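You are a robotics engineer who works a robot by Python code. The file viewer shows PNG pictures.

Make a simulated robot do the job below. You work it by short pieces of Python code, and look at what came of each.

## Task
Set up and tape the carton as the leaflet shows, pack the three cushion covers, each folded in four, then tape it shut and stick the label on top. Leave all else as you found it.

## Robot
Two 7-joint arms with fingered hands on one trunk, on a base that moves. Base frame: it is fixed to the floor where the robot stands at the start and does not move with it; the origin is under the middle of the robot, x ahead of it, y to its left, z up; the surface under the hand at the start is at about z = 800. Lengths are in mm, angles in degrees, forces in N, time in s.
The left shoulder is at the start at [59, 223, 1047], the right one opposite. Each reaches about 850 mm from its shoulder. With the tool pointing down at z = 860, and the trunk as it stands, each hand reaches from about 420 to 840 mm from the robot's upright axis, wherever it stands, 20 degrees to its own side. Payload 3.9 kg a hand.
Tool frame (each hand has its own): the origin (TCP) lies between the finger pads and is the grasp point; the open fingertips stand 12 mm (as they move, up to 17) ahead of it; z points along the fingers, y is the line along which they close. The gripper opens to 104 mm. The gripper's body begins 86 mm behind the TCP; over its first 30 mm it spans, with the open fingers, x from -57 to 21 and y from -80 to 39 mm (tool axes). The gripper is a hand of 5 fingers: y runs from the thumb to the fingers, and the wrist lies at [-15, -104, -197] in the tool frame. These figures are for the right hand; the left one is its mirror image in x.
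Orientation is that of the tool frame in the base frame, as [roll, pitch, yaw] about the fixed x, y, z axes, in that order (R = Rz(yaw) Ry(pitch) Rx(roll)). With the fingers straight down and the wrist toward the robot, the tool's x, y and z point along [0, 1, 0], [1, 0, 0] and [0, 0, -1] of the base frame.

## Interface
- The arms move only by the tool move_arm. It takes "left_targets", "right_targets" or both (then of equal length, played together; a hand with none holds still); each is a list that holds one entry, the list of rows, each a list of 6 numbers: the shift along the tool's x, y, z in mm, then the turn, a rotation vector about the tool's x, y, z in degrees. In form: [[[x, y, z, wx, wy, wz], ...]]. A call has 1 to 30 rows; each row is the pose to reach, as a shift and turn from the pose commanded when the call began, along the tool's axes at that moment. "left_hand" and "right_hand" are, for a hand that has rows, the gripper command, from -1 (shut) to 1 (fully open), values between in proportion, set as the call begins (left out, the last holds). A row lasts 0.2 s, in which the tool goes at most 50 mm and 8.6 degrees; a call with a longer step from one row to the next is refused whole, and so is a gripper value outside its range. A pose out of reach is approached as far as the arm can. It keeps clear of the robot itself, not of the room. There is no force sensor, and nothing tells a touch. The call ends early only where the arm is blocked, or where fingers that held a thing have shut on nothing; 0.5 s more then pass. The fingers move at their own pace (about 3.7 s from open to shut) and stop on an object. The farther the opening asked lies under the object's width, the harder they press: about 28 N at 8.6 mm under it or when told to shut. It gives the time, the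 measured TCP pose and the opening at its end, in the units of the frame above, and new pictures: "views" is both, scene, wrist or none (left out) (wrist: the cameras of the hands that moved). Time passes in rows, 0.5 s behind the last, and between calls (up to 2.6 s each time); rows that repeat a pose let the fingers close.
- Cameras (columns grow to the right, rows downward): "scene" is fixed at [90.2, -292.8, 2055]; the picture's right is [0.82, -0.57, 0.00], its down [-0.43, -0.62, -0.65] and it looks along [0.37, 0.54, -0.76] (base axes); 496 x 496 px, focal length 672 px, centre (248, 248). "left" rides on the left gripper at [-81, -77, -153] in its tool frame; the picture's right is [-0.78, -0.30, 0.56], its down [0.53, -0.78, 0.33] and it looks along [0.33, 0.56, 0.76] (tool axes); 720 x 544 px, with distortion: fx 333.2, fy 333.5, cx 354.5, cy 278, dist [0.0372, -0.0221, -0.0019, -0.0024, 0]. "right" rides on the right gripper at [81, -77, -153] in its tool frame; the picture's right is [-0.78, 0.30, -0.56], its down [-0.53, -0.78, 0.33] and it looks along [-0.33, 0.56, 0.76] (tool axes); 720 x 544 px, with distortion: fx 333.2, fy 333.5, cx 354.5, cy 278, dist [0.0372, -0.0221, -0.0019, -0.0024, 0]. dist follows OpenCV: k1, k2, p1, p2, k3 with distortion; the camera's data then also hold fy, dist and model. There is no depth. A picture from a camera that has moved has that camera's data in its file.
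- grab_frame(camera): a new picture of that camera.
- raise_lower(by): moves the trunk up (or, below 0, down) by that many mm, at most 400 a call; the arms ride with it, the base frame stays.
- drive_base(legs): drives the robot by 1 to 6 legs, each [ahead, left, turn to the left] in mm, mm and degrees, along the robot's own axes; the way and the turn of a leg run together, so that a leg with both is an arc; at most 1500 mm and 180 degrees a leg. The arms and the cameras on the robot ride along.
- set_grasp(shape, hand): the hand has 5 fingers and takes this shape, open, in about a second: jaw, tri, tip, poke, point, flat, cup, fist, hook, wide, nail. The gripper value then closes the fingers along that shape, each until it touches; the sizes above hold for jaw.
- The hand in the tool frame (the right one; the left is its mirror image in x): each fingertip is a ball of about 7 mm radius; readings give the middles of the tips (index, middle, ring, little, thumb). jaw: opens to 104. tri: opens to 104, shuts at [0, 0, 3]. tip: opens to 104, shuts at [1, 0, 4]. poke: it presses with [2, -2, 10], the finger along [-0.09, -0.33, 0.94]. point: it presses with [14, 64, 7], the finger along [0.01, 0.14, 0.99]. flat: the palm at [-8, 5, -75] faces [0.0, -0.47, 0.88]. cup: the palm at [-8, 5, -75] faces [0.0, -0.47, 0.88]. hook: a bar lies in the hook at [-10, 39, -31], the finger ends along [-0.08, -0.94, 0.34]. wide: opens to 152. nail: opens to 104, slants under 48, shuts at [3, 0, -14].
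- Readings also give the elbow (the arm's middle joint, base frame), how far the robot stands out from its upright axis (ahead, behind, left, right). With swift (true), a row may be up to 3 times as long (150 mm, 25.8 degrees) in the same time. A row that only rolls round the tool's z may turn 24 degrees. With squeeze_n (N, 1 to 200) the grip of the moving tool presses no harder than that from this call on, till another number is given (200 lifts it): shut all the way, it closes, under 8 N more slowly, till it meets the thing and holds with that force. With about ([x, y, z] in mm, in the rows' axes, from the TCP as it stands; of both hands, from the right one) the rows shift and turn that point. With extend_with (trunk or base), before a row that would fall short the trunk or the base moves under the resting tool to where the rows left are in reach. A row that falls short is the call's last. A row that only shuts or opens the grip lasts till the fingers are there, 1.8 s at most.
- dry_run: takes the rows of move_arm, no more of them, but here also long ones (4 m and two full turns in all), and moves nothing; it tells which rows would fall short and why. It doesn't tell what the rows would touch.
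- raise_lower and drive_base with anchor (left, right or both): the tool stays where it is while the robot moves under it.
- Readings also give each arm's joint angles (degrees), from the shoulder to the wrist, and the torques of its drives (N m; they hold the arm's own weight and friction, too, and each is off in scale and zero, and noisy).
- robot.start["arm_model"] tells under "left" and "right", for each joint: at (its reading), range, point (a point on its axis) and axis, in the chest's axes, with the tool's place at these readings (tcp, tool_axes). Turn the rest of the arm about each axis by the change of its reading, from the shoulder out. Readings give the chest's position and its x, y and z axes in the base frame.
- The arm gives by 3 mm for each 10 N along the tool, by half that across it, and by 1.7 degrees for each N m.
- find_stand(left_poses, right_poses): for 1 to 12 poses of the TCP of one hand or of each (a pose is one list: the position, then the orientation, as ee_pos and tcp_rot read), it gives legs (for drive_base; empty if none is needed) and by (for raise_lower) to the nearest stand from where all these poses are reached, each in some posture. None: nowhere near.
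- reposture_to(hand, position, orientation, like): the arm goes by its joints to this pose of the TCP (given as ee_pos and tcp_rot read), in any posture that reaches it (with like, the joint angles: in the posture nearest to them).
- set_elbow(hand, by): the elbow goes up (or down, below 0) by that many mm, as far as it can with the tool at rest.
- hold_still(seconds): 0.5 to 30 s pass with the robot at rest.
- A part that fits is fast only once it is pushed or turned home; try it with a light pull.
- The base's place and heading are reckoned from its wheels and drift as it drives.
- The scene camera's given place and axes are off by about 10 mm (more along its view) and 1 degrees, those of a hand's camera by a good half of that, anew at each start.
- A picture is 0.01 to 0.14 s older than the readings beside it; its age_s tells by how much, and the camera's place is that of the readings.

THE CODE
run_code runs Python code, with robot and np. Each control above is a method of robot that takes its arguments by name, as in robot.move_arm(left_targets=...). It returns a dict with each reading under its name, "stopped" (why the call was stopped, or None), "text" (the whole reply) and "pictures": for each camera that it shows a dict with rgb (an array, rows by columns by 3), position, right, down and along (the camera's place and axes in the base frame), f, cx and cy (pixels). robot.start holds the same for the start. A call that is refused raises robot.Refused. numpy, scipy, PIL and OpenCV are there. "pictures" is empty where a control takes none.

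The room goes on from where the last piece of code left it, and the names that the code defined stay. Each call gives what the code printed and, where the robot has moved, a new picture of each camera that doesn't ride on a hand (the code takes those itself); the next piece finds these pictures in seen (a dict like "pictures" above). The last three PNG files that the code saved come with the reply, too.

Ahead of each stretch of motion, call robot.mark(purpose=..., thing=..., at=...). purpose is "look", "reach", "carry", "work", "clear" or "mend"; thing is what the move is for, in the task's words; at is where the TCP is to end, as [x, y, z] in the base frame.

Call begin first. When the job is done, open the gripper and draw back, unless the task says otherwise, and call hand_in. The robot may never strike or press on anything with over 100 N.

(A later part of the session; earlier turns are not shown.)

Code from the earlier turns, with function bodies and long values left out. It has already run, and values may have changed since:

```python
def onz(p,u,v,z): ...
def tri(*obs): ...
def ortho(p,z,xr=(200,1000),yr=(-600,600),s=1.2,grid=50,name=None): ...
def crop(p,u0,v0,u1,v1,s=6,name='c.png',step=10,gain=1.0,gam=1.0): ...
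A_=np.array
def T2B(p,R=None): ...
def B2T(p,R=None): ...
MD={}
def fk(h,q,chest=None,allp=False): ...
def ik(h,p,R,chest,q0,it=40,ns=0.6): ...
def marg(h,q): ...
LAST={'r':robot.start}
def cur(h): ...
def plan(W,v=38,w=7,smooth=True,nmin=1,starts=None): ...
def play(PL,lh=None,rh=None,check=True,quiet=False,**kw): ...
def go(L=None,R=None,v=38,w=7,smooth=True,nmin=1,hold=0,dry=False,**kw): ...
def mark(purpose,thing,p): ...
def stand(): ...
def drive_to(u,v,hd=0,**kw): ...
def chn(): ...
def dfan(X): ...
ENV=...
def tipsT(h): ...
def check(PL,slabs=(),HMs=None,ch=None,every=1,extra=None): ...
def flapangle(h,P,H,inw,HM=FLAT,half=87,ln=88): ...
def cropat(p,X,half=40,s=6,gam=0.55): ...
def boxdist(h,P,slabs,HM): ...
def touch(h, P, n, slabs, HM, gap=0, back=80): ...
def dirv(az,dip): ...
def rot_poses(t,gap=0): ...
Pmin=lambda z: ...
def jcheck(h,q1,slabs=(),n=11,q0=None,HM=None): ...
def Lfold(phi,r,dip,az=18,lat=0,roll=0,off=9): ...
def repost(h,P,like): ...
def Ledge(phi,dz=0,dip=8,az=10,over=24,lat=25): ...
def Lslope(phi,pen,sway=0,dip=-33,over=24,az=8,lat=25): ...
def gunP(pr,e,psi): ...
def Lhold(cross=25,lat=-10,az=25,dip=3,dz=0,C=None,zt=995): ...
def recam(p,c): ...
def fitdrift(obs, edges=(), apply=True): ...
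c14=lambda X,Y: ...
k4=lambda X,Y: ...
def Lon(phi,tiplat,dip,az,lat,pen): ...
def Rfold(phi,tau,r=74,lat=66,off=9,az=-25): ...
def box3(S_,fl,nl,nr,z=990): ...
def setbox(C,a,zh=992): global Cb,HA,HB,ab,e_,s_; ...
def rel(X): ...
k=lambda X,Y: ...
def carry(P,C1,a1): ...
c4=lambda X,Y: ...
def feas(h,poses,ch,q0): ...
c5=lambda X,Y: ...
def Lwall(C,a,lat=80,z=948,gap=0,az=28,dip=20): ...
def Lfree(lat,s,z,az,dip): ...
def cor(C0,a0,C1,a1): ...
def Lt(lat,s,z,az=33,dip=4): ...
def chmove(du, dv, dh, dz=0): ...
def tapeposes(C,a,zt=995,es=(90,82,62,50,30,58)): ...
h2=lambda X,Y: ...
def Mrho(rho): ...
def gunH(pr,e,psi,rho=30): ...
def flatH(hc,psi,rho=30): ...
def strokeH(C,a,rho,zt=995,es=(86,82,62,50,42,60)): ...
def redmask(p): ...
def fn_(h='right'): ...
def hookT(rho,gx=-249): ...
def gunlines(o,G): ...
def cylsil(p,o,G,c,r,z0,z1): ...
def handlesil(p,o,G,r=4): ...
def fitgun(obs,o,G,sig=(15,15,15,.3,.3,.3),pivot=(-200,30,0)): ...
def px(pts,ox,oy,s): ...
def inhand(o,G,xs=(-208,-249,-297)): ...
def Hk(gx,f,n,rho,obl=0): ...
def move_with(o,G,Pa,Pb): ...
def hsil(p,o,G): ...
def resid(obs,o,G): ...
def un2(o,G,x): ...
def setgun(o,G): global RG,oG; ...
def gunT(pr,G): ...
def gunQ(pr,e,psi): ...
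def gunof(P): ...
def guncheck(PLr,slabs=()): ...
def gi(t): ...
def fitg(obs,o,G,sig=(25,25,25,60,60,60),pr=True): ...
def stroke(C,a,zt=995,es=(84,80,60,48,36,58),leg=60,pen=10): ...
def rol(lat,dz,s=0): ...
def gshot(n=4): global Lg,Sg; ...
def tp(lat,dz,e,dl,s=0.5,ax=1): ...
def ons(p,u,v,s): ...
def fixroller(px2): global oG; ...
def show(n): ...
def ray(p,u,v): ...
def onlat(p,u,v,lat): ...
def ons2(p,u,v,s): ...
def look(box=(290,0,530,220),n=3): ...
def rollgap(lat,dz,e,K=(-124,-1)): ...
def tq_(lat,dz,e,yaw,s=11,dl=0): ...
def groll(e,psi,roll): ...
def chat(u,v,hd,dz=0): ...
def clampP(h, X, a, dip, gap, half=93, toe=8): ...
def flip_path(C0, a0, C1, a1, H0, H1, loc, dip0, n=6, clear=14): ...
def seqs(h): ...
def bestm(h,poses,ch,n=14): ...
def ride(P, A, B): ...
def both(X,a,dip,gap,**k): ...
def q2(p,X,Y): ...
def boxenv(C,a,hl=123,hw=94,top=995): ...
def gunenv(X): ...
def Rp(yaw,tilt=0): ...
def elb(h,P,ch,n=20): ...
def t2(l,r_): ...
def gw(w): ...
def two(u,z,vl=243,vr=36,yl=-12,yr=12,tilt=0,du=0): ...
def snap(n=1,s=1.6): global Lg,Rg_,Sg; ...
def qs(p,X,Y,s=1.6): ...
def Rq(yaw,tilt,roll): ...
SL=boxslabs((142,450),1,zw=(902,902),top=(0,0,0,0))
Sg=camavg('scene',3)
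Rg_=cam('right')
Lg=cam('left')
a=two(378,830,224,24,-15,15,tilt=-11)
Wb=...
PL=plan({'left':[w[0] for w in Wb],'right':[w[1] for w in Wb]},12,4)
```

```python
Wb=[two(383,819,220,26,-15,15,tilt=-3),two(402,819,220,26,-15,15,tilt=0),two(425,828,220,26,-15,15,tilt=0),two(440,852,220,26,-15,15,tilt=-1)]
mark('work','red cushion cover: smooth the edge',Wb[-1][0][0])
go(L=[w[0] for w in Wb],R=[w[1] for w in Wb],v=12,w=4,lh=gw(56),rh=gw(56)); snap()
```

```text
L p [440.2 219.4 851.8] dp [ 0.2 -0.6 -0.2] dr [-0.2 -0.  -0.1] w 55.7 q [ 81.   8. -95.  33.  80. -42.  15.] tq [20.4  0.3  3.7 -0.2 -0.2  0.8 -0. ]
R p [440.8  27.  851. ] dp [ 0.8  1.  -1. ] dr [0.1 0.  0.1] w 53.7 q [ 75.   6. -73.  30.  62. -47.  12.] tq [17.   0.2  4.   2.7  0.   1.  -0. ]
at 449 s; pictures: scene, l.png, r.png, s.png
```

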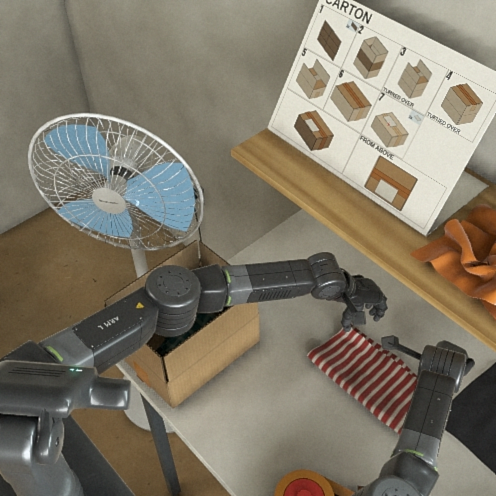

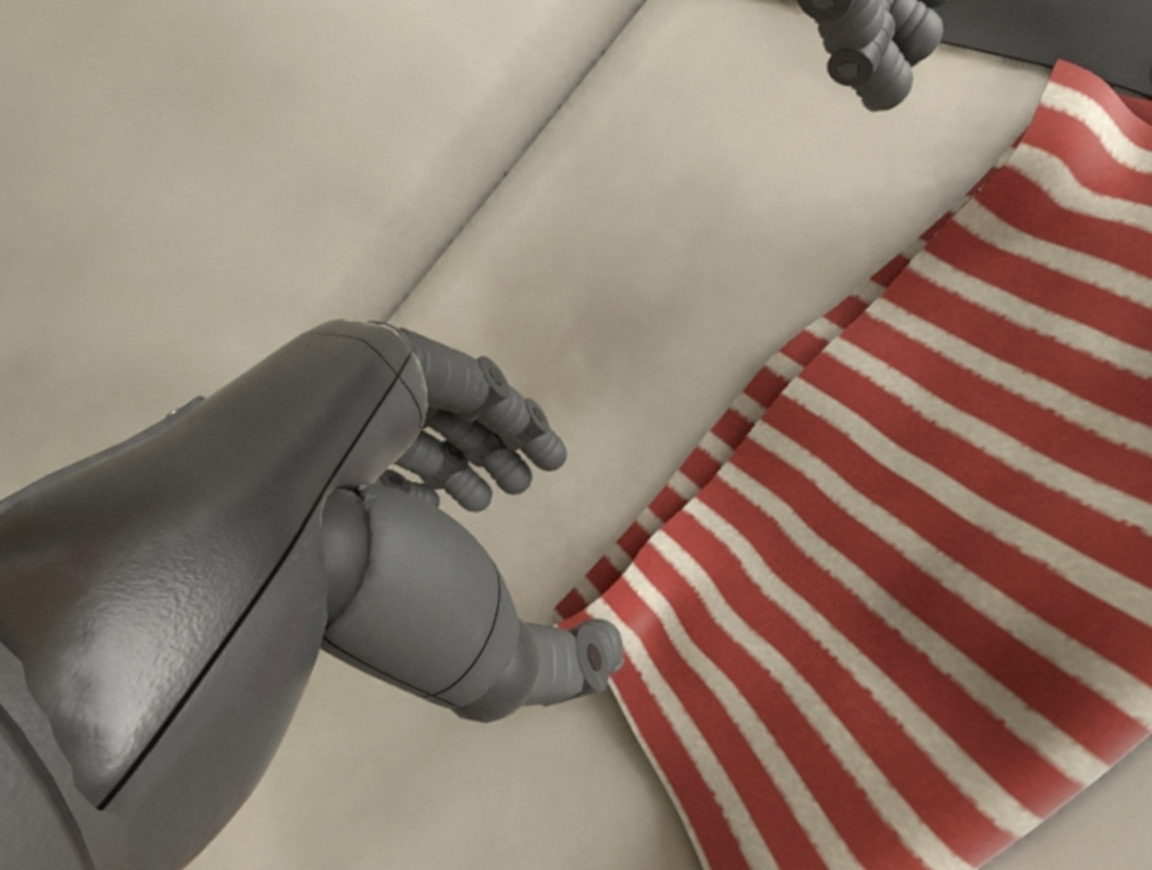

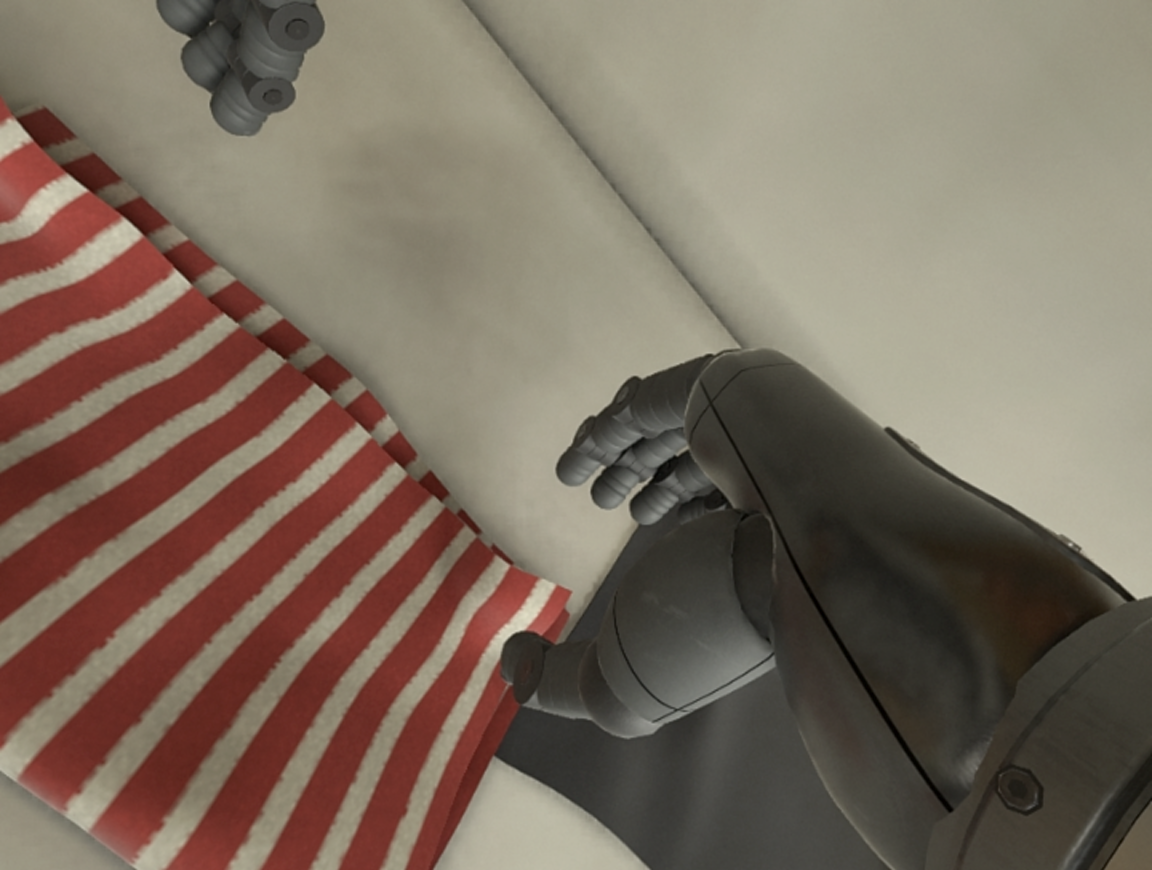

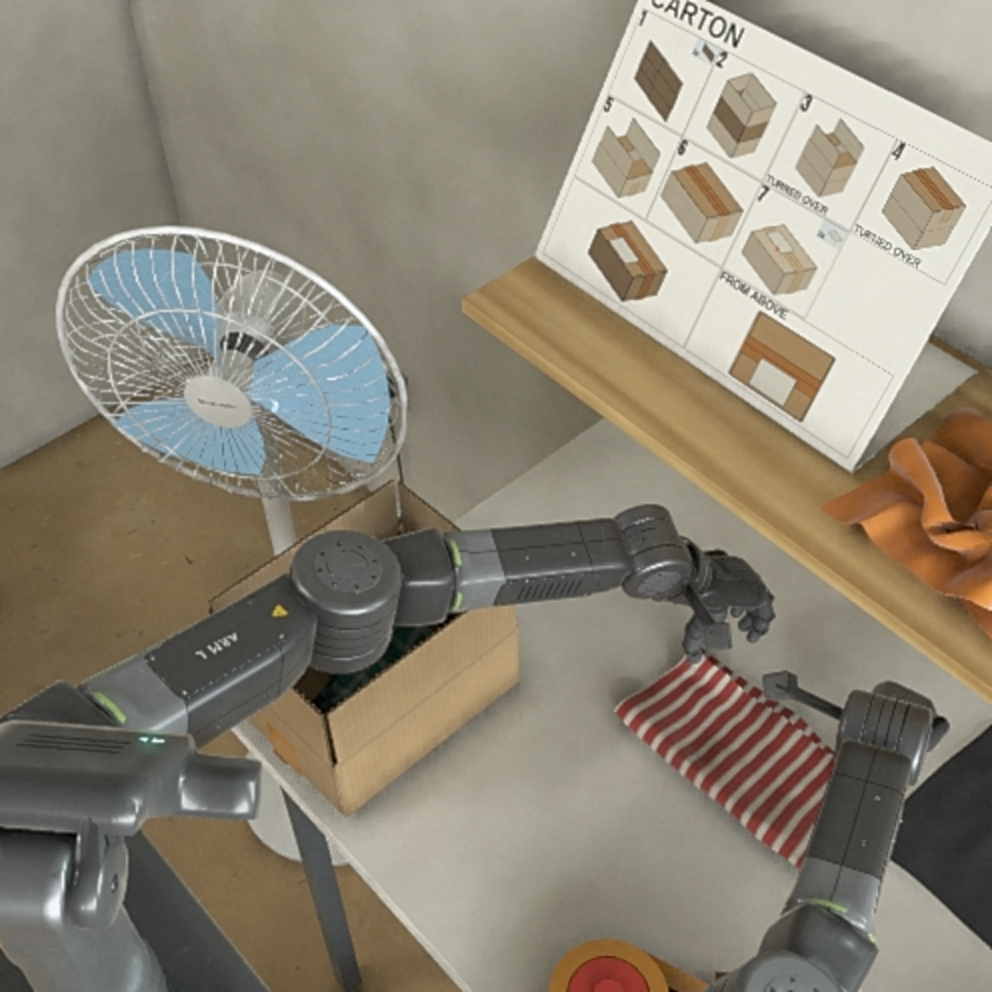

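```python
cs=[onz(*qs(Lg,556,608),806),onz(*qs(Rg_,571,592),812),onz(*q2(Sg,615,710),806),onz(*q2(Sg,800,868),806),onz(*qs(Lg,1058,60),812)]
print(np.round(cs))
Pm=(A_([376,120,810.5]),Rp(-86))
WL=[(A_([405,175,862.]),Rp(-48)),(A_([379,124,842.]),Rp(-82)),Pm]
WR=[(A_([385,-15,880.]),Rp(16)),(A_([325,-55,915.]),Rp(16)),(A_([305,-65,925.]),Rp(16))]
PL=plan({'left':WL,'right':WR},30,7); check(PL)
go(L=WL,R=WR,dry=True);
```

```text
[[445. 254. 806.]
 [453.   1. 812.]
 [314. 259. 806.]
 [319.   8. 806.]
 [454. -10. 812.]]
left n 12 ikerr 41 marg 1 q [ 75.  -9. -75.   3. 111. -68. -87.] {'table': (-1, 'fing', 11), 'shelf': (18, 'wrist', 7), 'carton': (45, 'fore', 3)}
right n 12 ikerr 0 marg 31 q [ 73.  43. -73.  93.  55. -63.  36.] {'table': (41, 'fing', 0), 'shelf': (31, 'wrist', 0), 'disp': (67, 'thumb', 11), 'gun': (103, 'thumb', 11)}
hands 37 0
12 rows: left hand would fall short: row 9, 10, 11, 12 (row 9: the arm is stretched; short by 11.0 mm and 6.0 degrees; the last pose is in reach with the trunk moved by -200.0 mm; with extend_with the robot looks for a place from which the rows are in reach)
left fingertips at the last pose, as now bent (base frame): [[688.0, 137.0, 806.0], [705.0, 141.0, 806.0], [722.0, 144.0, 810.0], [737.0, 144.0, 822.0], [680.0, 208.0, 807.0]]
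right fingertips at the last pose, as now bent (base frame): [[671.0, 0.0, 921.0], [678.0, -16.0, 921.0], [686.0, -31.0, 925.0], [693.0, -43.0, 937.0], [609.0, -34.0, 922.0]]
at 449 s; pictures: scene
```

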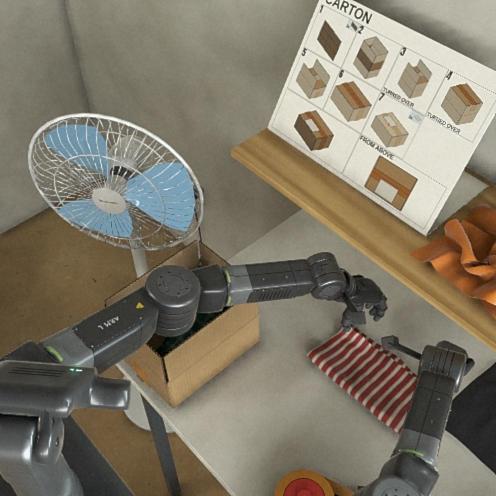

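```python
for roll in (-6,6,8,10):
  for u_,yaw in ((374,-85),):
    P=(A_([u_,120,810.5]),Rq(yaw,0,roll)); q,e=ik('left',*T2B(*P),chn(),A_([80,20,-95,50,100,-55,-50.])); q,e=ik('left',*T2B(*P),chn(),q)
    print(roll,(P[0]+P[1]@[15,-104,-197]).round(),q.round(),round(e,1),round(marg('left',q)),[round((P[0]+P[1]@t)[2],1) for t in ([-6,38,3.5],[11,38,4],[28,38,0],[0,-40,3])])
```

```text
-6 [ 400.  227. 1005.] [ 75.  -8. -82.   4. 120. -71. -83.] 53.8 2 [np.float64(807.6), np.float64(805.4), np.float64(807.6), np.float64(807.5)]
6 [ 359.  223. 1008.] [ 74.  -2. -80.  18. 111. -57. -82.] 12.2 16 [np.float64(806.4), np.float64(807.7), np.float64(813.4), np.float64(807.5)]
8 [ 352.  223. 1008.] [ 73.  -2. -78.  17. 109. -57. -83.] 9.6 15 [np.float64(806.2), np.float64(808.1), np.float64(814.4), np.float64(807.5)]
10 [ 346.  222. 1007.] [ 75.  -7. -79.   7. 112. -58. -89.] 0.8 5 [np.float64(806.0), np.float64(808.5), np.float64(815.4), np.float64(807.5)]
at 449 s; pictures: none, as the robot has not moved
```

```python
ch0=chn(); (su,sv),hd0=stand(); A0=(su,sv,hd0)
for S2 in [(-228,122,0.2),(-236,122,0.2)]:
    ch=chat(*S2)
    q,e=ik('left',*T2B(*Pm),ch,A_([80,20,-95,50,100,-55,-50.])); q,e=ik('left',*T2B(*Pm),ch,q); print(S2,q.round(),round(e,1),round(marg('left',q)))
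    for P in [(A_([330,130,950.]),Rp(-70)),(A_([240,210,1060.]),Rp(-45)),(A_([175,320,1135.]),Rp(-15)),(A_([110,450,1130.]),Rp(0,-6)),(A_([90,446,1020.]),Rp(0,-14)),(A_([85,446,935.]),Rq(0,-20,-2)),(A_([115,446,915.]),Rq(0,-20,-3)),(A_([160,448,865.]),Rq(0,-10,-5))]:
        q,e=ik('left',*T2B(*P),ch,q); q,e=ik('left',*T2B(*P),ch,q); pts=[B2T(x) for x in fk('left',q,ch,True)[2]]; print('   ',P[0],q.round(),round(e,1),round(marg('left',q)),pts[3].round(),round(dfan(pts[3])))
print(MD['left']['rg'].T)
```

```text
(-228, 122, 0.2) [ 74.  -1. -82.  20. 113. -63. -78.] 0.0 18
    [330. 130. 950.] [ 87.  24. -89.  74. 101. -53. -25.] 0.0 47 [ 100.  453. 1161.] 280
    [ 240.  210. 1060.] [105.  46. -93. 110.  87. -58.  24.] 0.0 34 [  31.  559. 1240.] 275
    [ 175.  320. 1135.] [119.  63. -90. 126.  86. -78.  51.] 0.0 18 [ -59.  622. 1263.] 314
    [ 110.  450. 1130.] [124.  85. -89. 130.  91. -91.  45.] 0.0 14 [-165.  664. 1213.] 373
    [  90.  446. 1020.] [111.  89. -98. 135.  82. -82.  47.] 0.0 9 [-182.  667. 1193.] 384
    [ 85. 446. 935.] [ 100.   88. -105.  132.   74.  -71.   48.] 0.0 12 [-173.  666. 1186.] 377
    [115. 446. 915.] [  96.   83. -105.  126.   73.  -67.   48.] 0.0 18 [-146.  662. 1186.] 357
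    [160. 448. 865.] [  87.   80. -107.  121.   58.  -50.   54.] 0.0 23 [-133.  659. 1174.] 340
(-236, 122, 0.2) [ 75.  -9. -79.   4. 114. -67. -86.] 2.9 2
    [330. 130. 950.] [ 88. -10. -78.   2. 110. -82. -64.] 63.8 0 [ 104.  262. 1169.] 429
    [ 240.  210. 1060.] [ 101.   -6.  -79.    2.  104. -101.  -38.] 154.8 0 [ 104.  285. 1238.] 426
    [ 175.  320. 1135.] [ 112.    4.  -84.    2.   94. -115.  -17.] 209.6 0 [  93.  340. 1299.] 407
    [ 110.  450. 1130.] [ 114.   22. -147.    2.  164. -115.  -26.] 240.9 0 [  77.  454. 1283.] 324
    [  90.  446. 1020.] [  95.   24. -147.    2.  164. -115.  -28.] 245.0 0 [  88.  465. 1186.] 284
    [ 85. 446. 935.] [  82.   25. -147.    2.  164. -115.  -27.] 228.6 0 [  79.  469. 1120.] 282
    [115. 446. 915.] [  82.   24. -147.    2.  164. -115.  -26.] 211.4 0 [  81.  463. 1117.] 284
    [160. 448. 865.] [  79.   27. -138.    2.  164. -115.  -32.] 224.5 0 [  71.  478. 1104.] 282
[[ -66.  -23. -147.    2. -164. -115. -172.]
 [ 170.  147.  147.  144.  164.  115.  172.]]
at 449 s; pictures: none, as the robot has not moved
```

```python
WL=[(A_([385,175,866.]),Rp(-46)),(A_([322,121,842.]),Rp(-86))]
WR=[(A_([360,-20,885.]),Rp(16)),(A_([265,-70,930.]),Rp(16))]
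PL=plan({'left':WL,'right':WR},30,7); check(PL)
mark('reach','red cushion cover (middle, to fold it again)',Pm[0])
play(PL,lh=gw(66),rh=gw(58))
drive_to(su+55,sv,hd0)
print(cur('left')[0]); snap()
```

```text
left n 12 ikerr 0 marg 30 q [ 73.   7. -76.  38. 103. -64. -66.] {'table': (30, 'fing', 11), 'shelf': (30, 'wrist', 0), 'carton': (28, 'fore', 10)}
right n 12 ikerr 0 marg 33 q [ 72.  49. -73. 103.  54. -65.  41.] {'table': (42, 'fing', 0), 'shelf': (33, 'wrist', 0), 'disp': (43, 'thumb', 11), 'gun': (83, 'thumb', 10)}
hands 38 0
L p [322.2 121.2 842.4] dp [0.2 0.2 0.4] dr [ 0.  -0.1  0.2] w 67.3 q [ 74.   7. -78.  38. 105. -63. -66.] tq [18.4 -0.6  4.9  1.7  0.6  0.3 -0.1]
R p [265.1 -69.5 929.8] dp [ 0.1  0.5 -0.2] dr [-0.1 -0.   0.2] w 56.4 q [ 72.  49. -75. 103.  54. -64.  41.] tq [12.3  1.2  8.1  1.3 -0.2  0.8 -0. ]
stand (array([-216.3,  118.4]), np.float64(-0.5)) None
[376.34 120.81 842.4 ]
at 454 s; pictures: scene, l.png, r.png, s.png
```

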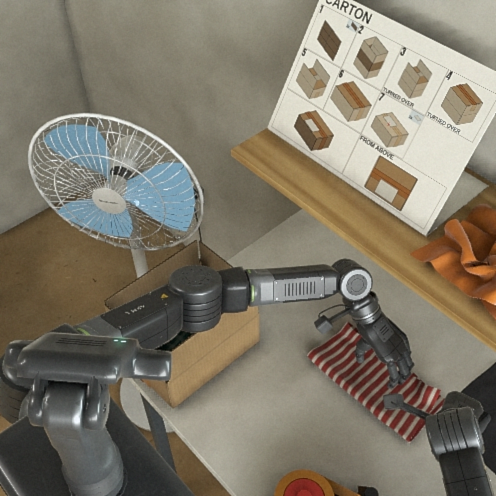

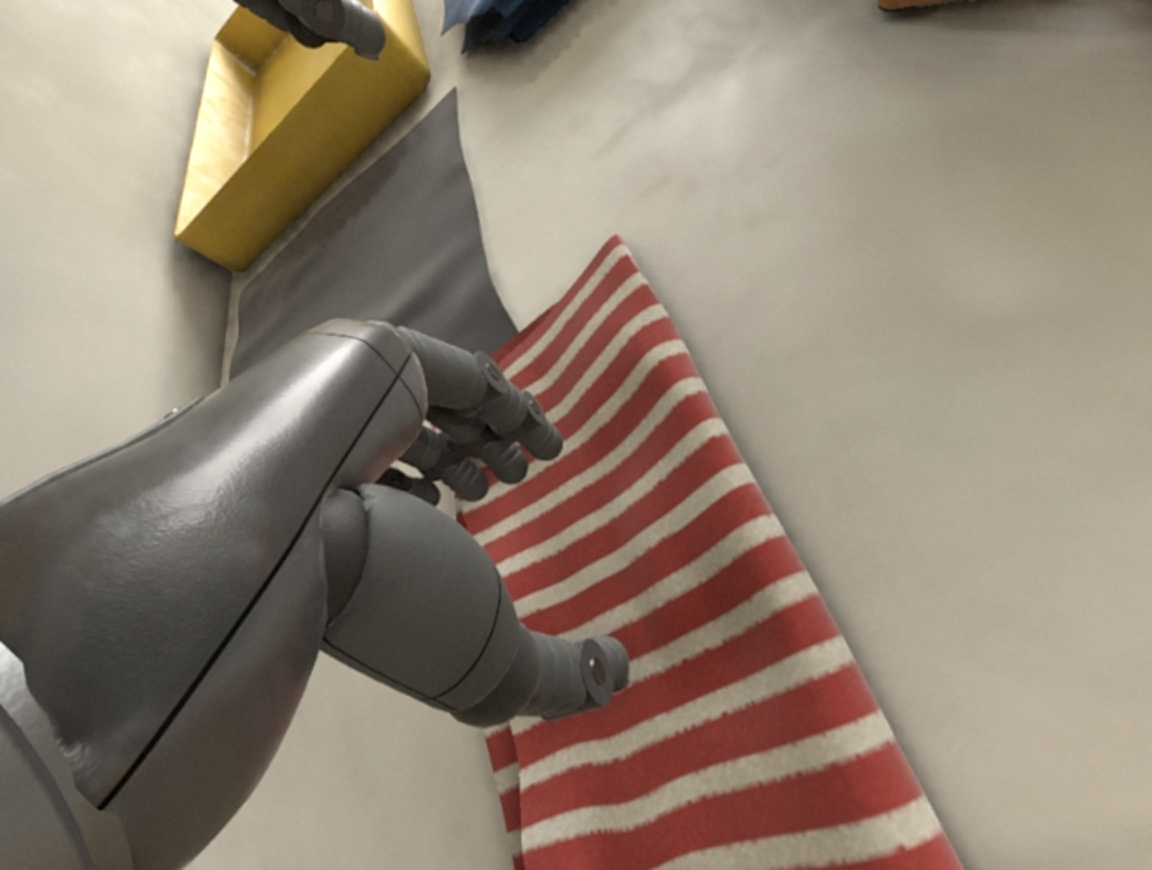

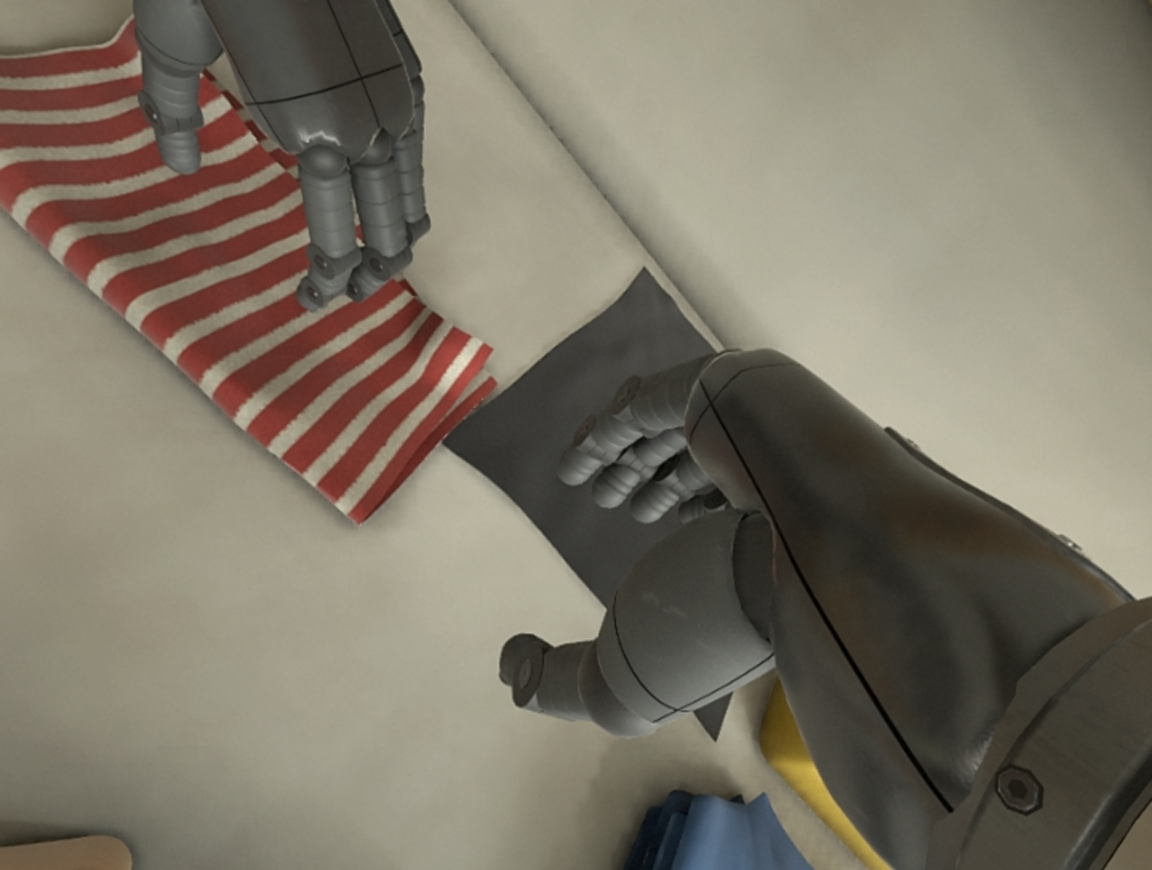

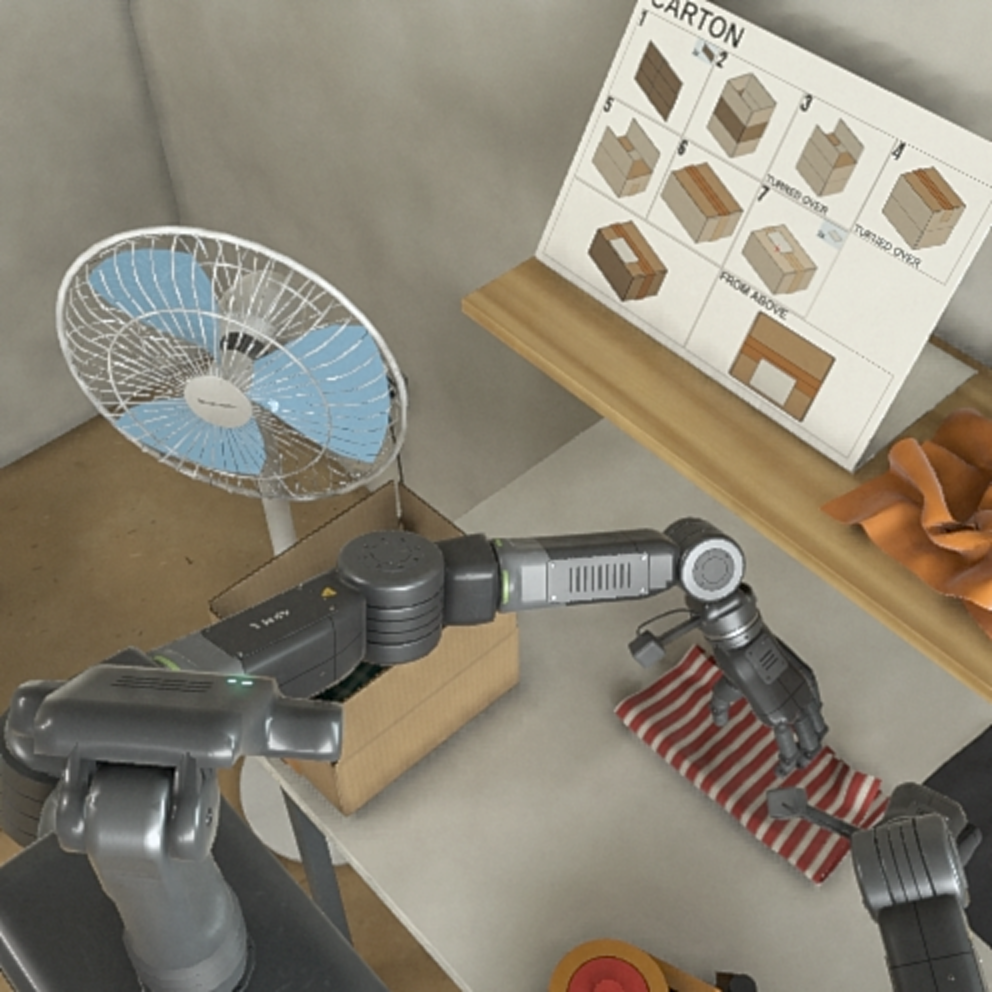

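```python
print(tri(qs(Lg,616,235),qs(Rg_,358,523)), onz(*q2(Sg,820,884),806).round(), onz(*q2(Sg,615,710),806).round(), onz(*q2(Sg,699,646),806).round(), onz(*qs(Rg_,497,384),805).round(), tri(qs(Rg_,493,350),q2(Sg,881,780)))
ortho(Rg_,806,(280,480),(-50,290),3,25,'o.png');
PL=plan({'left':[(A_([376,121,810.5]),Rp(-87))]},12,7); check(PL)
```

```text
(array([316.9, -14.4, 816.2]), [1.0, 1.0]) [320. -16. 806.] [314. 259. 806.] [442. 255. 806.] [447.  -8. 805.] (array([437.7,   7.8, 836.1]), [0.2, 0.2])
left n 3 ikerr 0 marg 27 q [ 71.   4. -76.  30. 105. -63. -73.] {'table': (0, 'fing', 2), 'shelf': (37, 'wrist', 0), 'carton': (20, 'fore', 2)}
at 454 s; pictures: o.png
```

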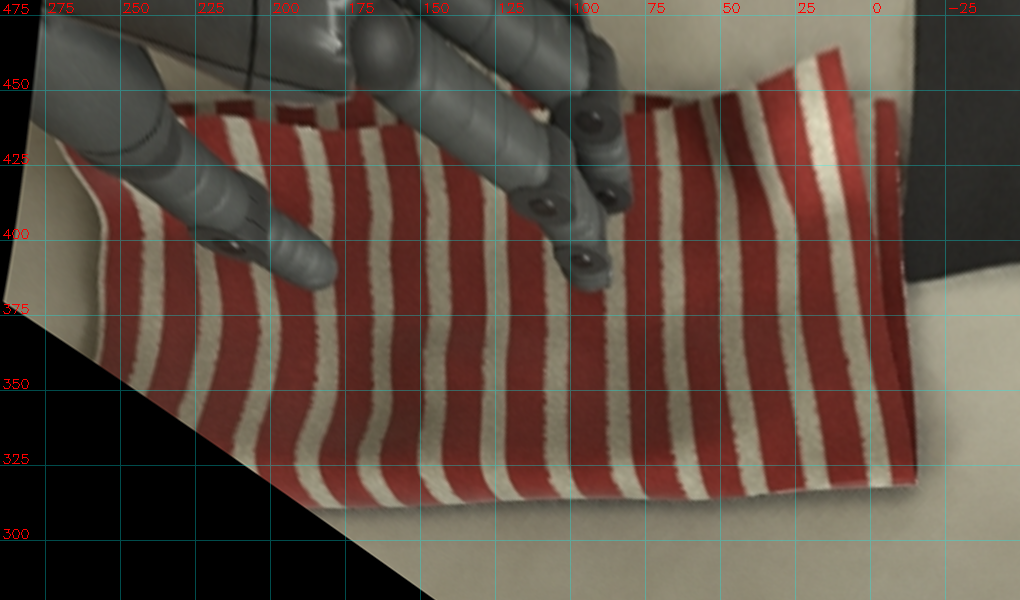

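```python
Pm=(A_([376,124,810.5]),Rp(-88))
go(L=Pm,v=12)
go(L=Pm,lh=-1,squeeze_n=14,hold=11)
mark('work','red cushion cover: second fold',[290,130,960])
W=[(A_([368,124,850.]),Rp(-87)),(A_([345,125,890.]),Rp(-84))]
PL=plan({'left':W},16,5); check(PL); play(PL)
print(LAST['r']['left_fingertips']); snap()
```

```text
L p [376.1 123.2 813.4] dp [ 0.1 -0.8  2.9] dr [-0.3 -0.  -0.1] w 67.2 q [ 72.   3. -76.  28. 106. -65. -75.] tq [15.7 -1.2  2.8  1.3  0.2  0.1 -0.1]
L p [377.1 123.6 815. ] dp [ 1.1 -0.4  4.5] dr [ 0.1  0.  -0.1] w 0.0 q [ 72.   3. -76.  28. 106. -65. -75.] tq [13.7 -1.5  1.7  1.7  0.1  0.  -0.1]
left n 7 ikerr 0 marg 27 q [ 75.  17. -77.  60.  99. -63. -50.] {'table': (5, 'fing', 0), 'shelf': (2, 'wrist', 5), 'carton': (23, 'fore', 0)}
L p [344.6 125.3 889.7] dp [-0.4  0.3 -0.3] dr [-0.1 -0.1 -0. ] w 0.0 q [ 77.  18. -80.  61. 102. -61. -49.] tq [17.8 -0.9  6.7  1.4  0.6  0.4 -0.1]
[[-6.6, 5.6, 5.2], [10.9, 5.3, 3.7], [27.7, -0.4, 0.9], [43.0, 2.4, -12.3], [-1.1, -10.4, 4.0]]
at 463 s; pictures: scene, l.png, r.png, s.png
```

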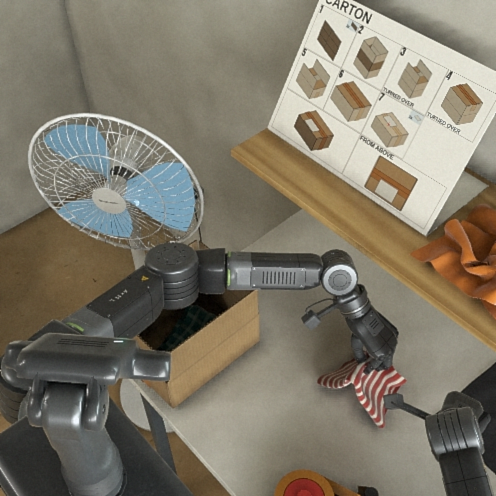

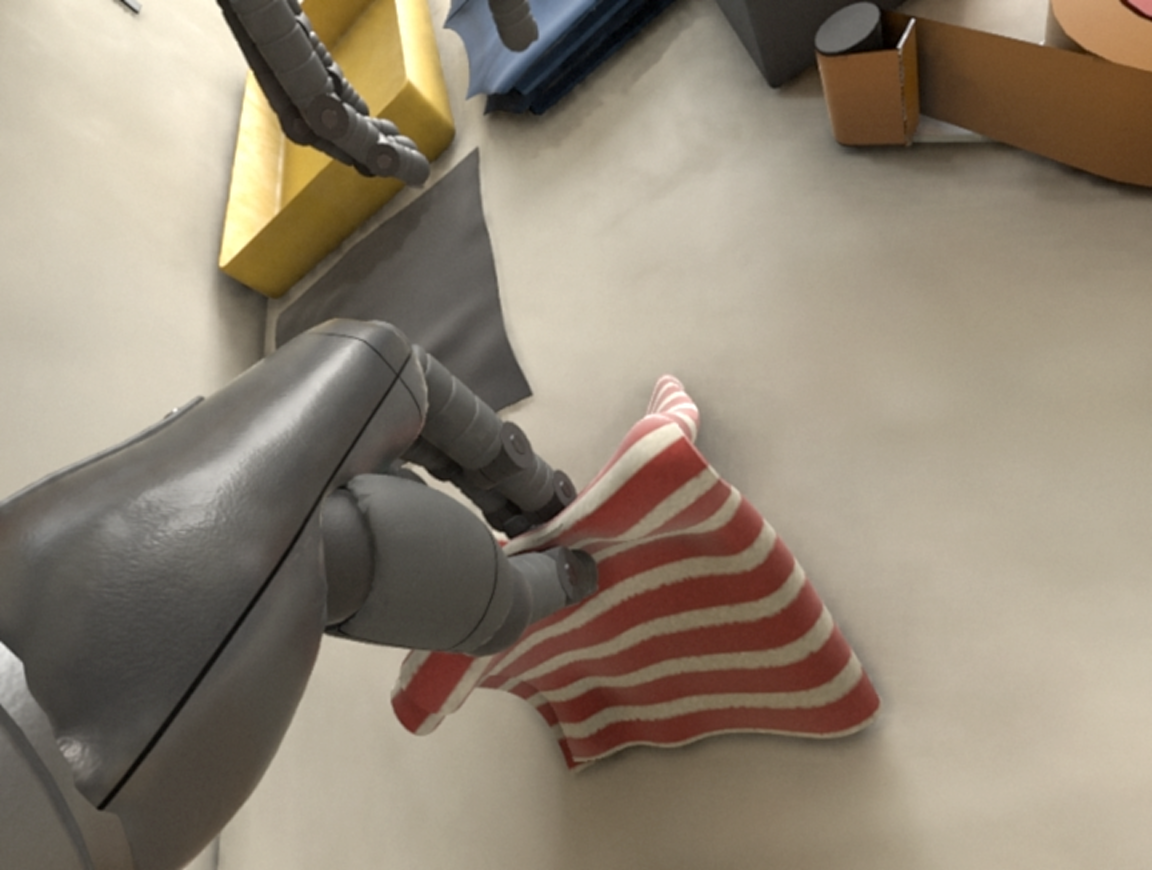

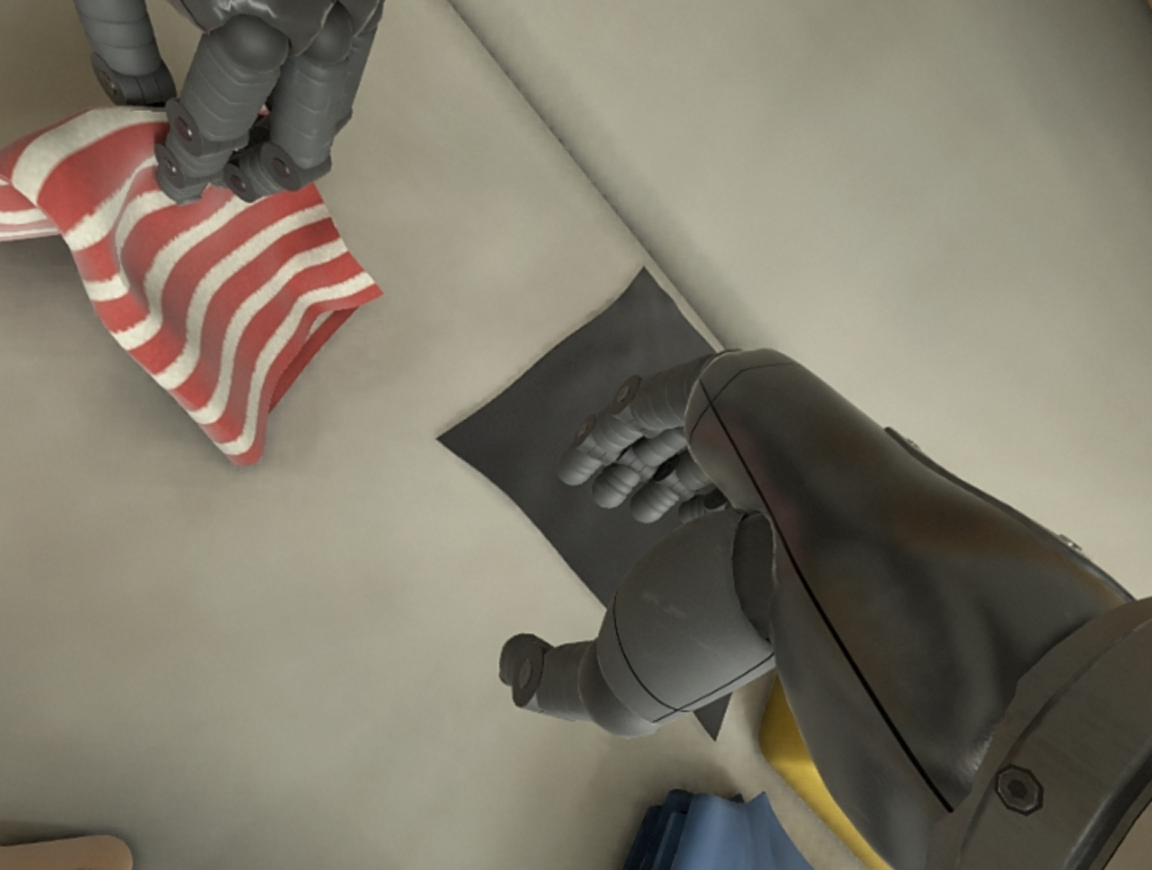

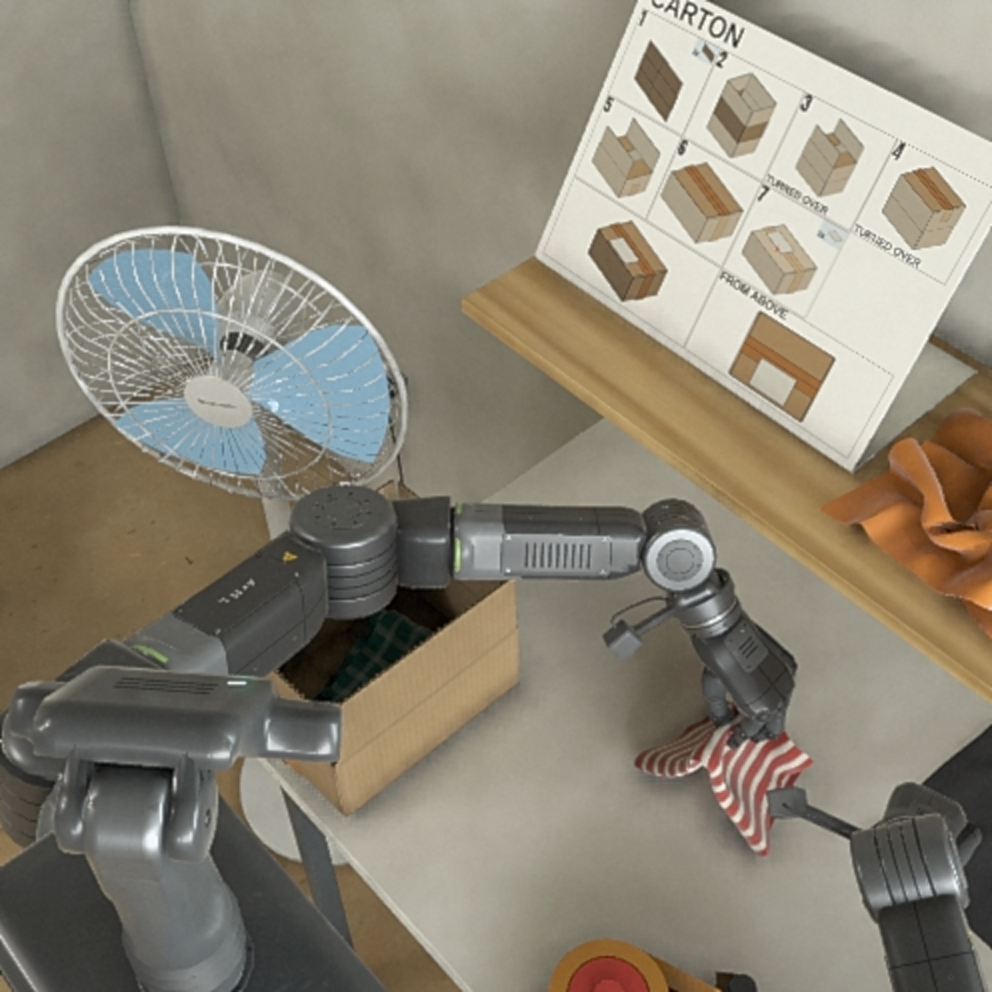

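```python
ch0=chn(); (su,sv),hd0=stand(); A0=(su,sv,hd0)
W1=[(A_([315,127,908.]),Rp(-80)),(A_([298,134,950.]),Rp(-72)),(A_([290,150,990.]),Rp(-62))]
PL=plan({'left':W1},24,6); check(PL)
S3=(-288,121,0); P1=ride(W1[-1],A0,S3); print(P1[0])
W2=[(A_([200,225,1075.]),Rp(-40)),(A_([165,330,1138.]),Rp(-15)),(A_([122,448,1128.]),Rp(0,-3))]
PL=plan({'left':W2},34,6,starts={'left':P1}); check(PL,ch=chat(*S3))
```

```text
left n 7 ikerr 0 marg 42 q [ 86.  33. -82.  94.  87. -58.  -2.] {'table': (81, 'fing', 0), 'shelf': (12, 'wrist', 0), 'carton': (52, 'elbow', 0)}
[218.2  157.02 990.  ]
left n 13 ikerr 0 marg 25 q [110.  76. -82. 119.  84. -86.  43.] {}
at 463 s; pictures: none, as the robot has not moved
```

```python
mark('carry','red cushion cover into the carton',[160,449,865])
go(L=W1,v=24,w=6)
drive_to(*S3)
W2=[(A_([200,215,1092.]),Rp(-42)),(A_([165,315,1142.]),Rp(-17)),(A_([122,446,1130.]),Rp(0,-3))]
go(L=W2,v=34,w=6); snap()
```

```text
L p [289.3 150.7 990.4] dp [-0.7  0.7  0.4] dr [-0.3 -0.1 -0.1] w 0.0 q [ 87.  33. -83.  94.  88. -57.  -2.] tq [16.4  0.   8.   0.2  0.1  0.7 -0.1]
stand (array([-284.1,  120.6]), np.float64(0.7)) None
L p [ 121.4  445.9 1130.1] dp [-0.6 -0.1  0.1] dr [ 0.   0.1 -0.1] w 0.0 q [105.  75. -75. 120.  83. -88.  44.] tq [ 9.4 -2.7  6.6 -1.8 -0.5  0.5  0. ]
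at 471 s; pictures: scene, l.png, r.png, s.png
```

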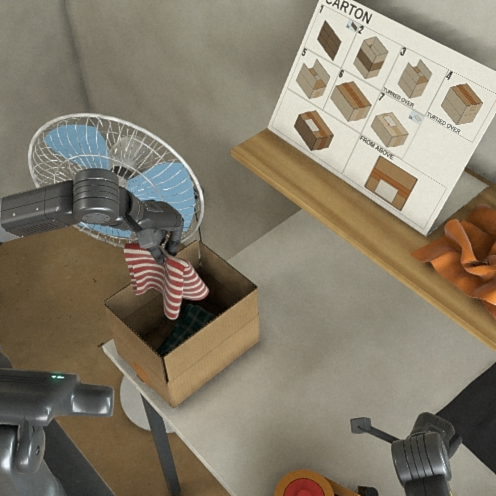

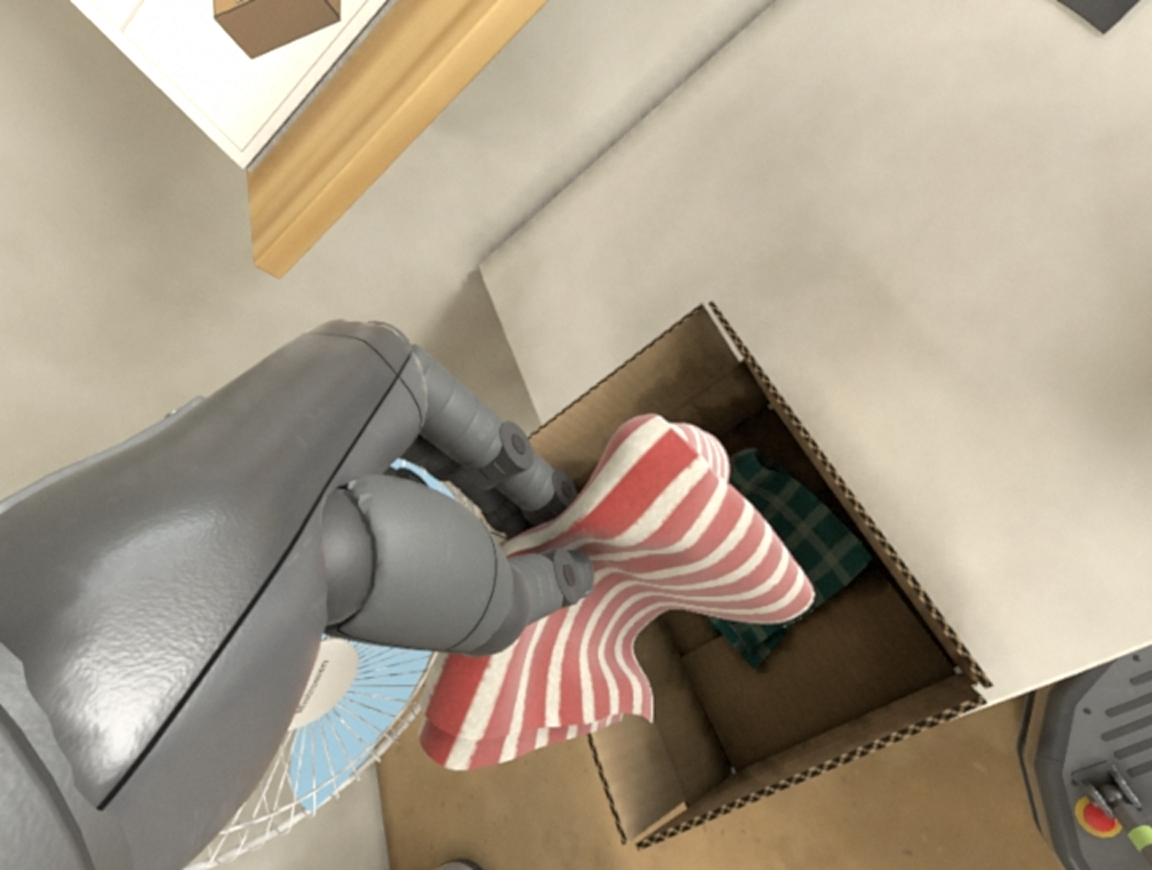

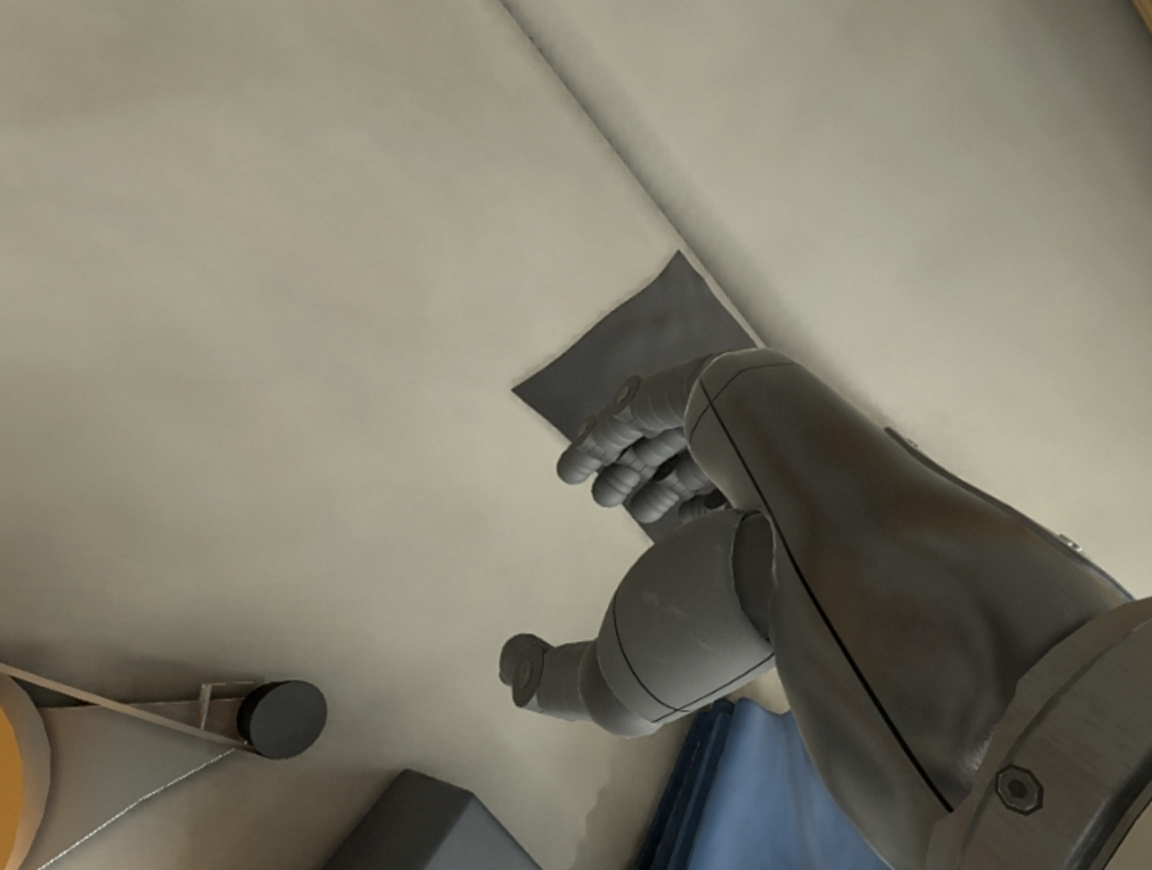

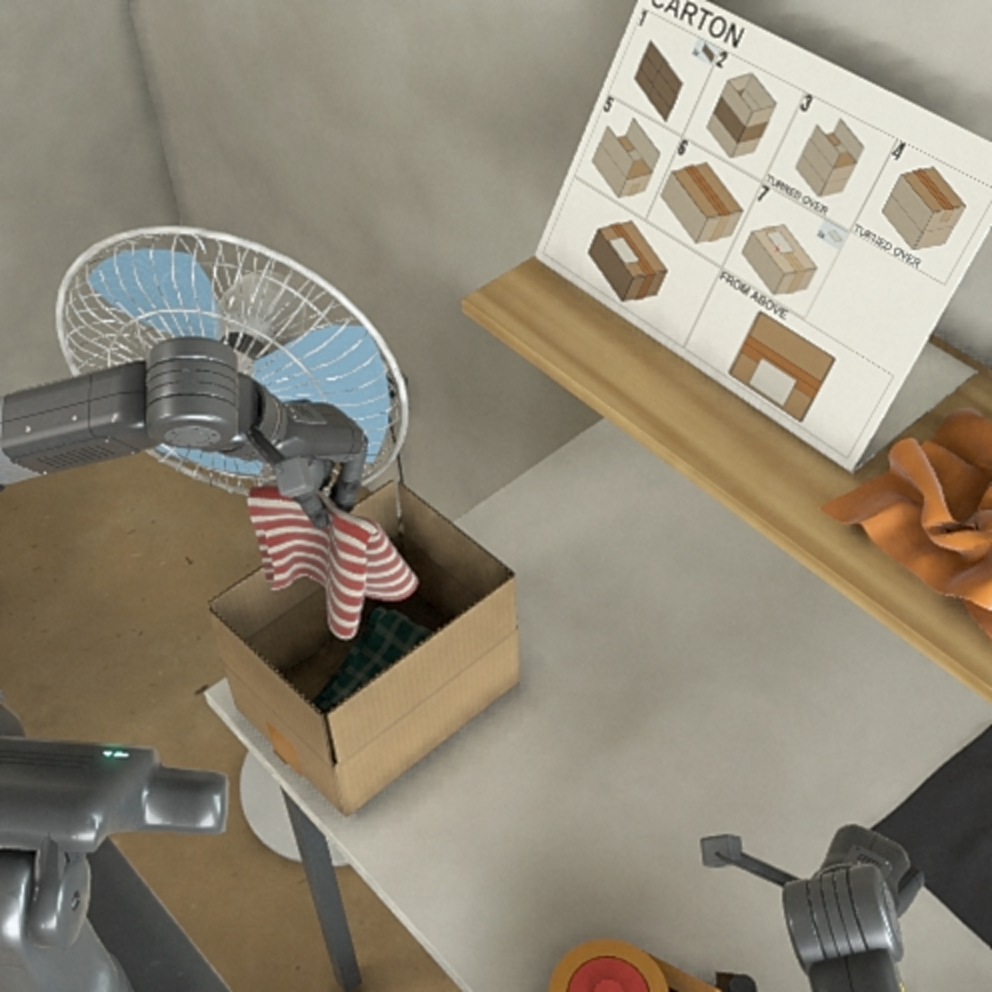

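```python
print(tri(qs(Lg,810,608),q2(Sg,345,637)),tri(qs(Lg,652,720),q2(Sg,277,592)),tri(qs(Lg,724,452),q2(Sg,415,588)),tri(qs(Lg,435,755),q2(Sg,250,492)))
print('rim',tri(qs(Lg,708,303),q2(Sg,515,577)),tri(qs(Lg,985,692),q2(Sg,330,712)),tri(qs(Lg,632,845),q2(Sg,210,603)))
```

```text
(array([  81.4,  397.3, 1020.8]), [1.2, 1.2]) (array([  66.9,  488.1, 1016.7]), [1.9, 1.9]) (array([ 163.7,  394.5, 1023.6]), [2.1, 2.1]) (array([  77.8,  513.5, 1133.3]), [0.6, 0.6])
rim (array([263.4, 359.1, 991.6]), [1.6, 1.6]) (array([ 29.5, 358.1, 992.7]), [1.6, 1.6]) (array([ 19.7, 537.4, 992. ]), [0.5, 0.5])
at 471 s; pictures: none, as the robot has not moved
```

```python
ca=ENV.pop('carton')
W3=[(A_([120,446,1085.]),Rp(0,-6)),(A_([100,446,1010.]),Rp(0,-15)),(A_([88,446,945.]),Rq(0,-21,-1)),(A_([96,446,927.]),Rq(0,-22,-2))]
W4=[(A_([130,446,914.]),Rq(0,-22,-3)),(A_([163,447,893.]),Rq(0,-18,-3))]
PL=plan({'left':W3+W4},20,4); check(PL,SL)
ENV['carton']=ca
```

```text
left n 16 ikerr 0 marg 22 q [ 80.  67. -90. 104.  73. -65.  41.] {'table': (79, 'fing', 15), 'box': (29, 'thumb', 10)}
at 471 s; pictures: none, as the robot has not moved
```

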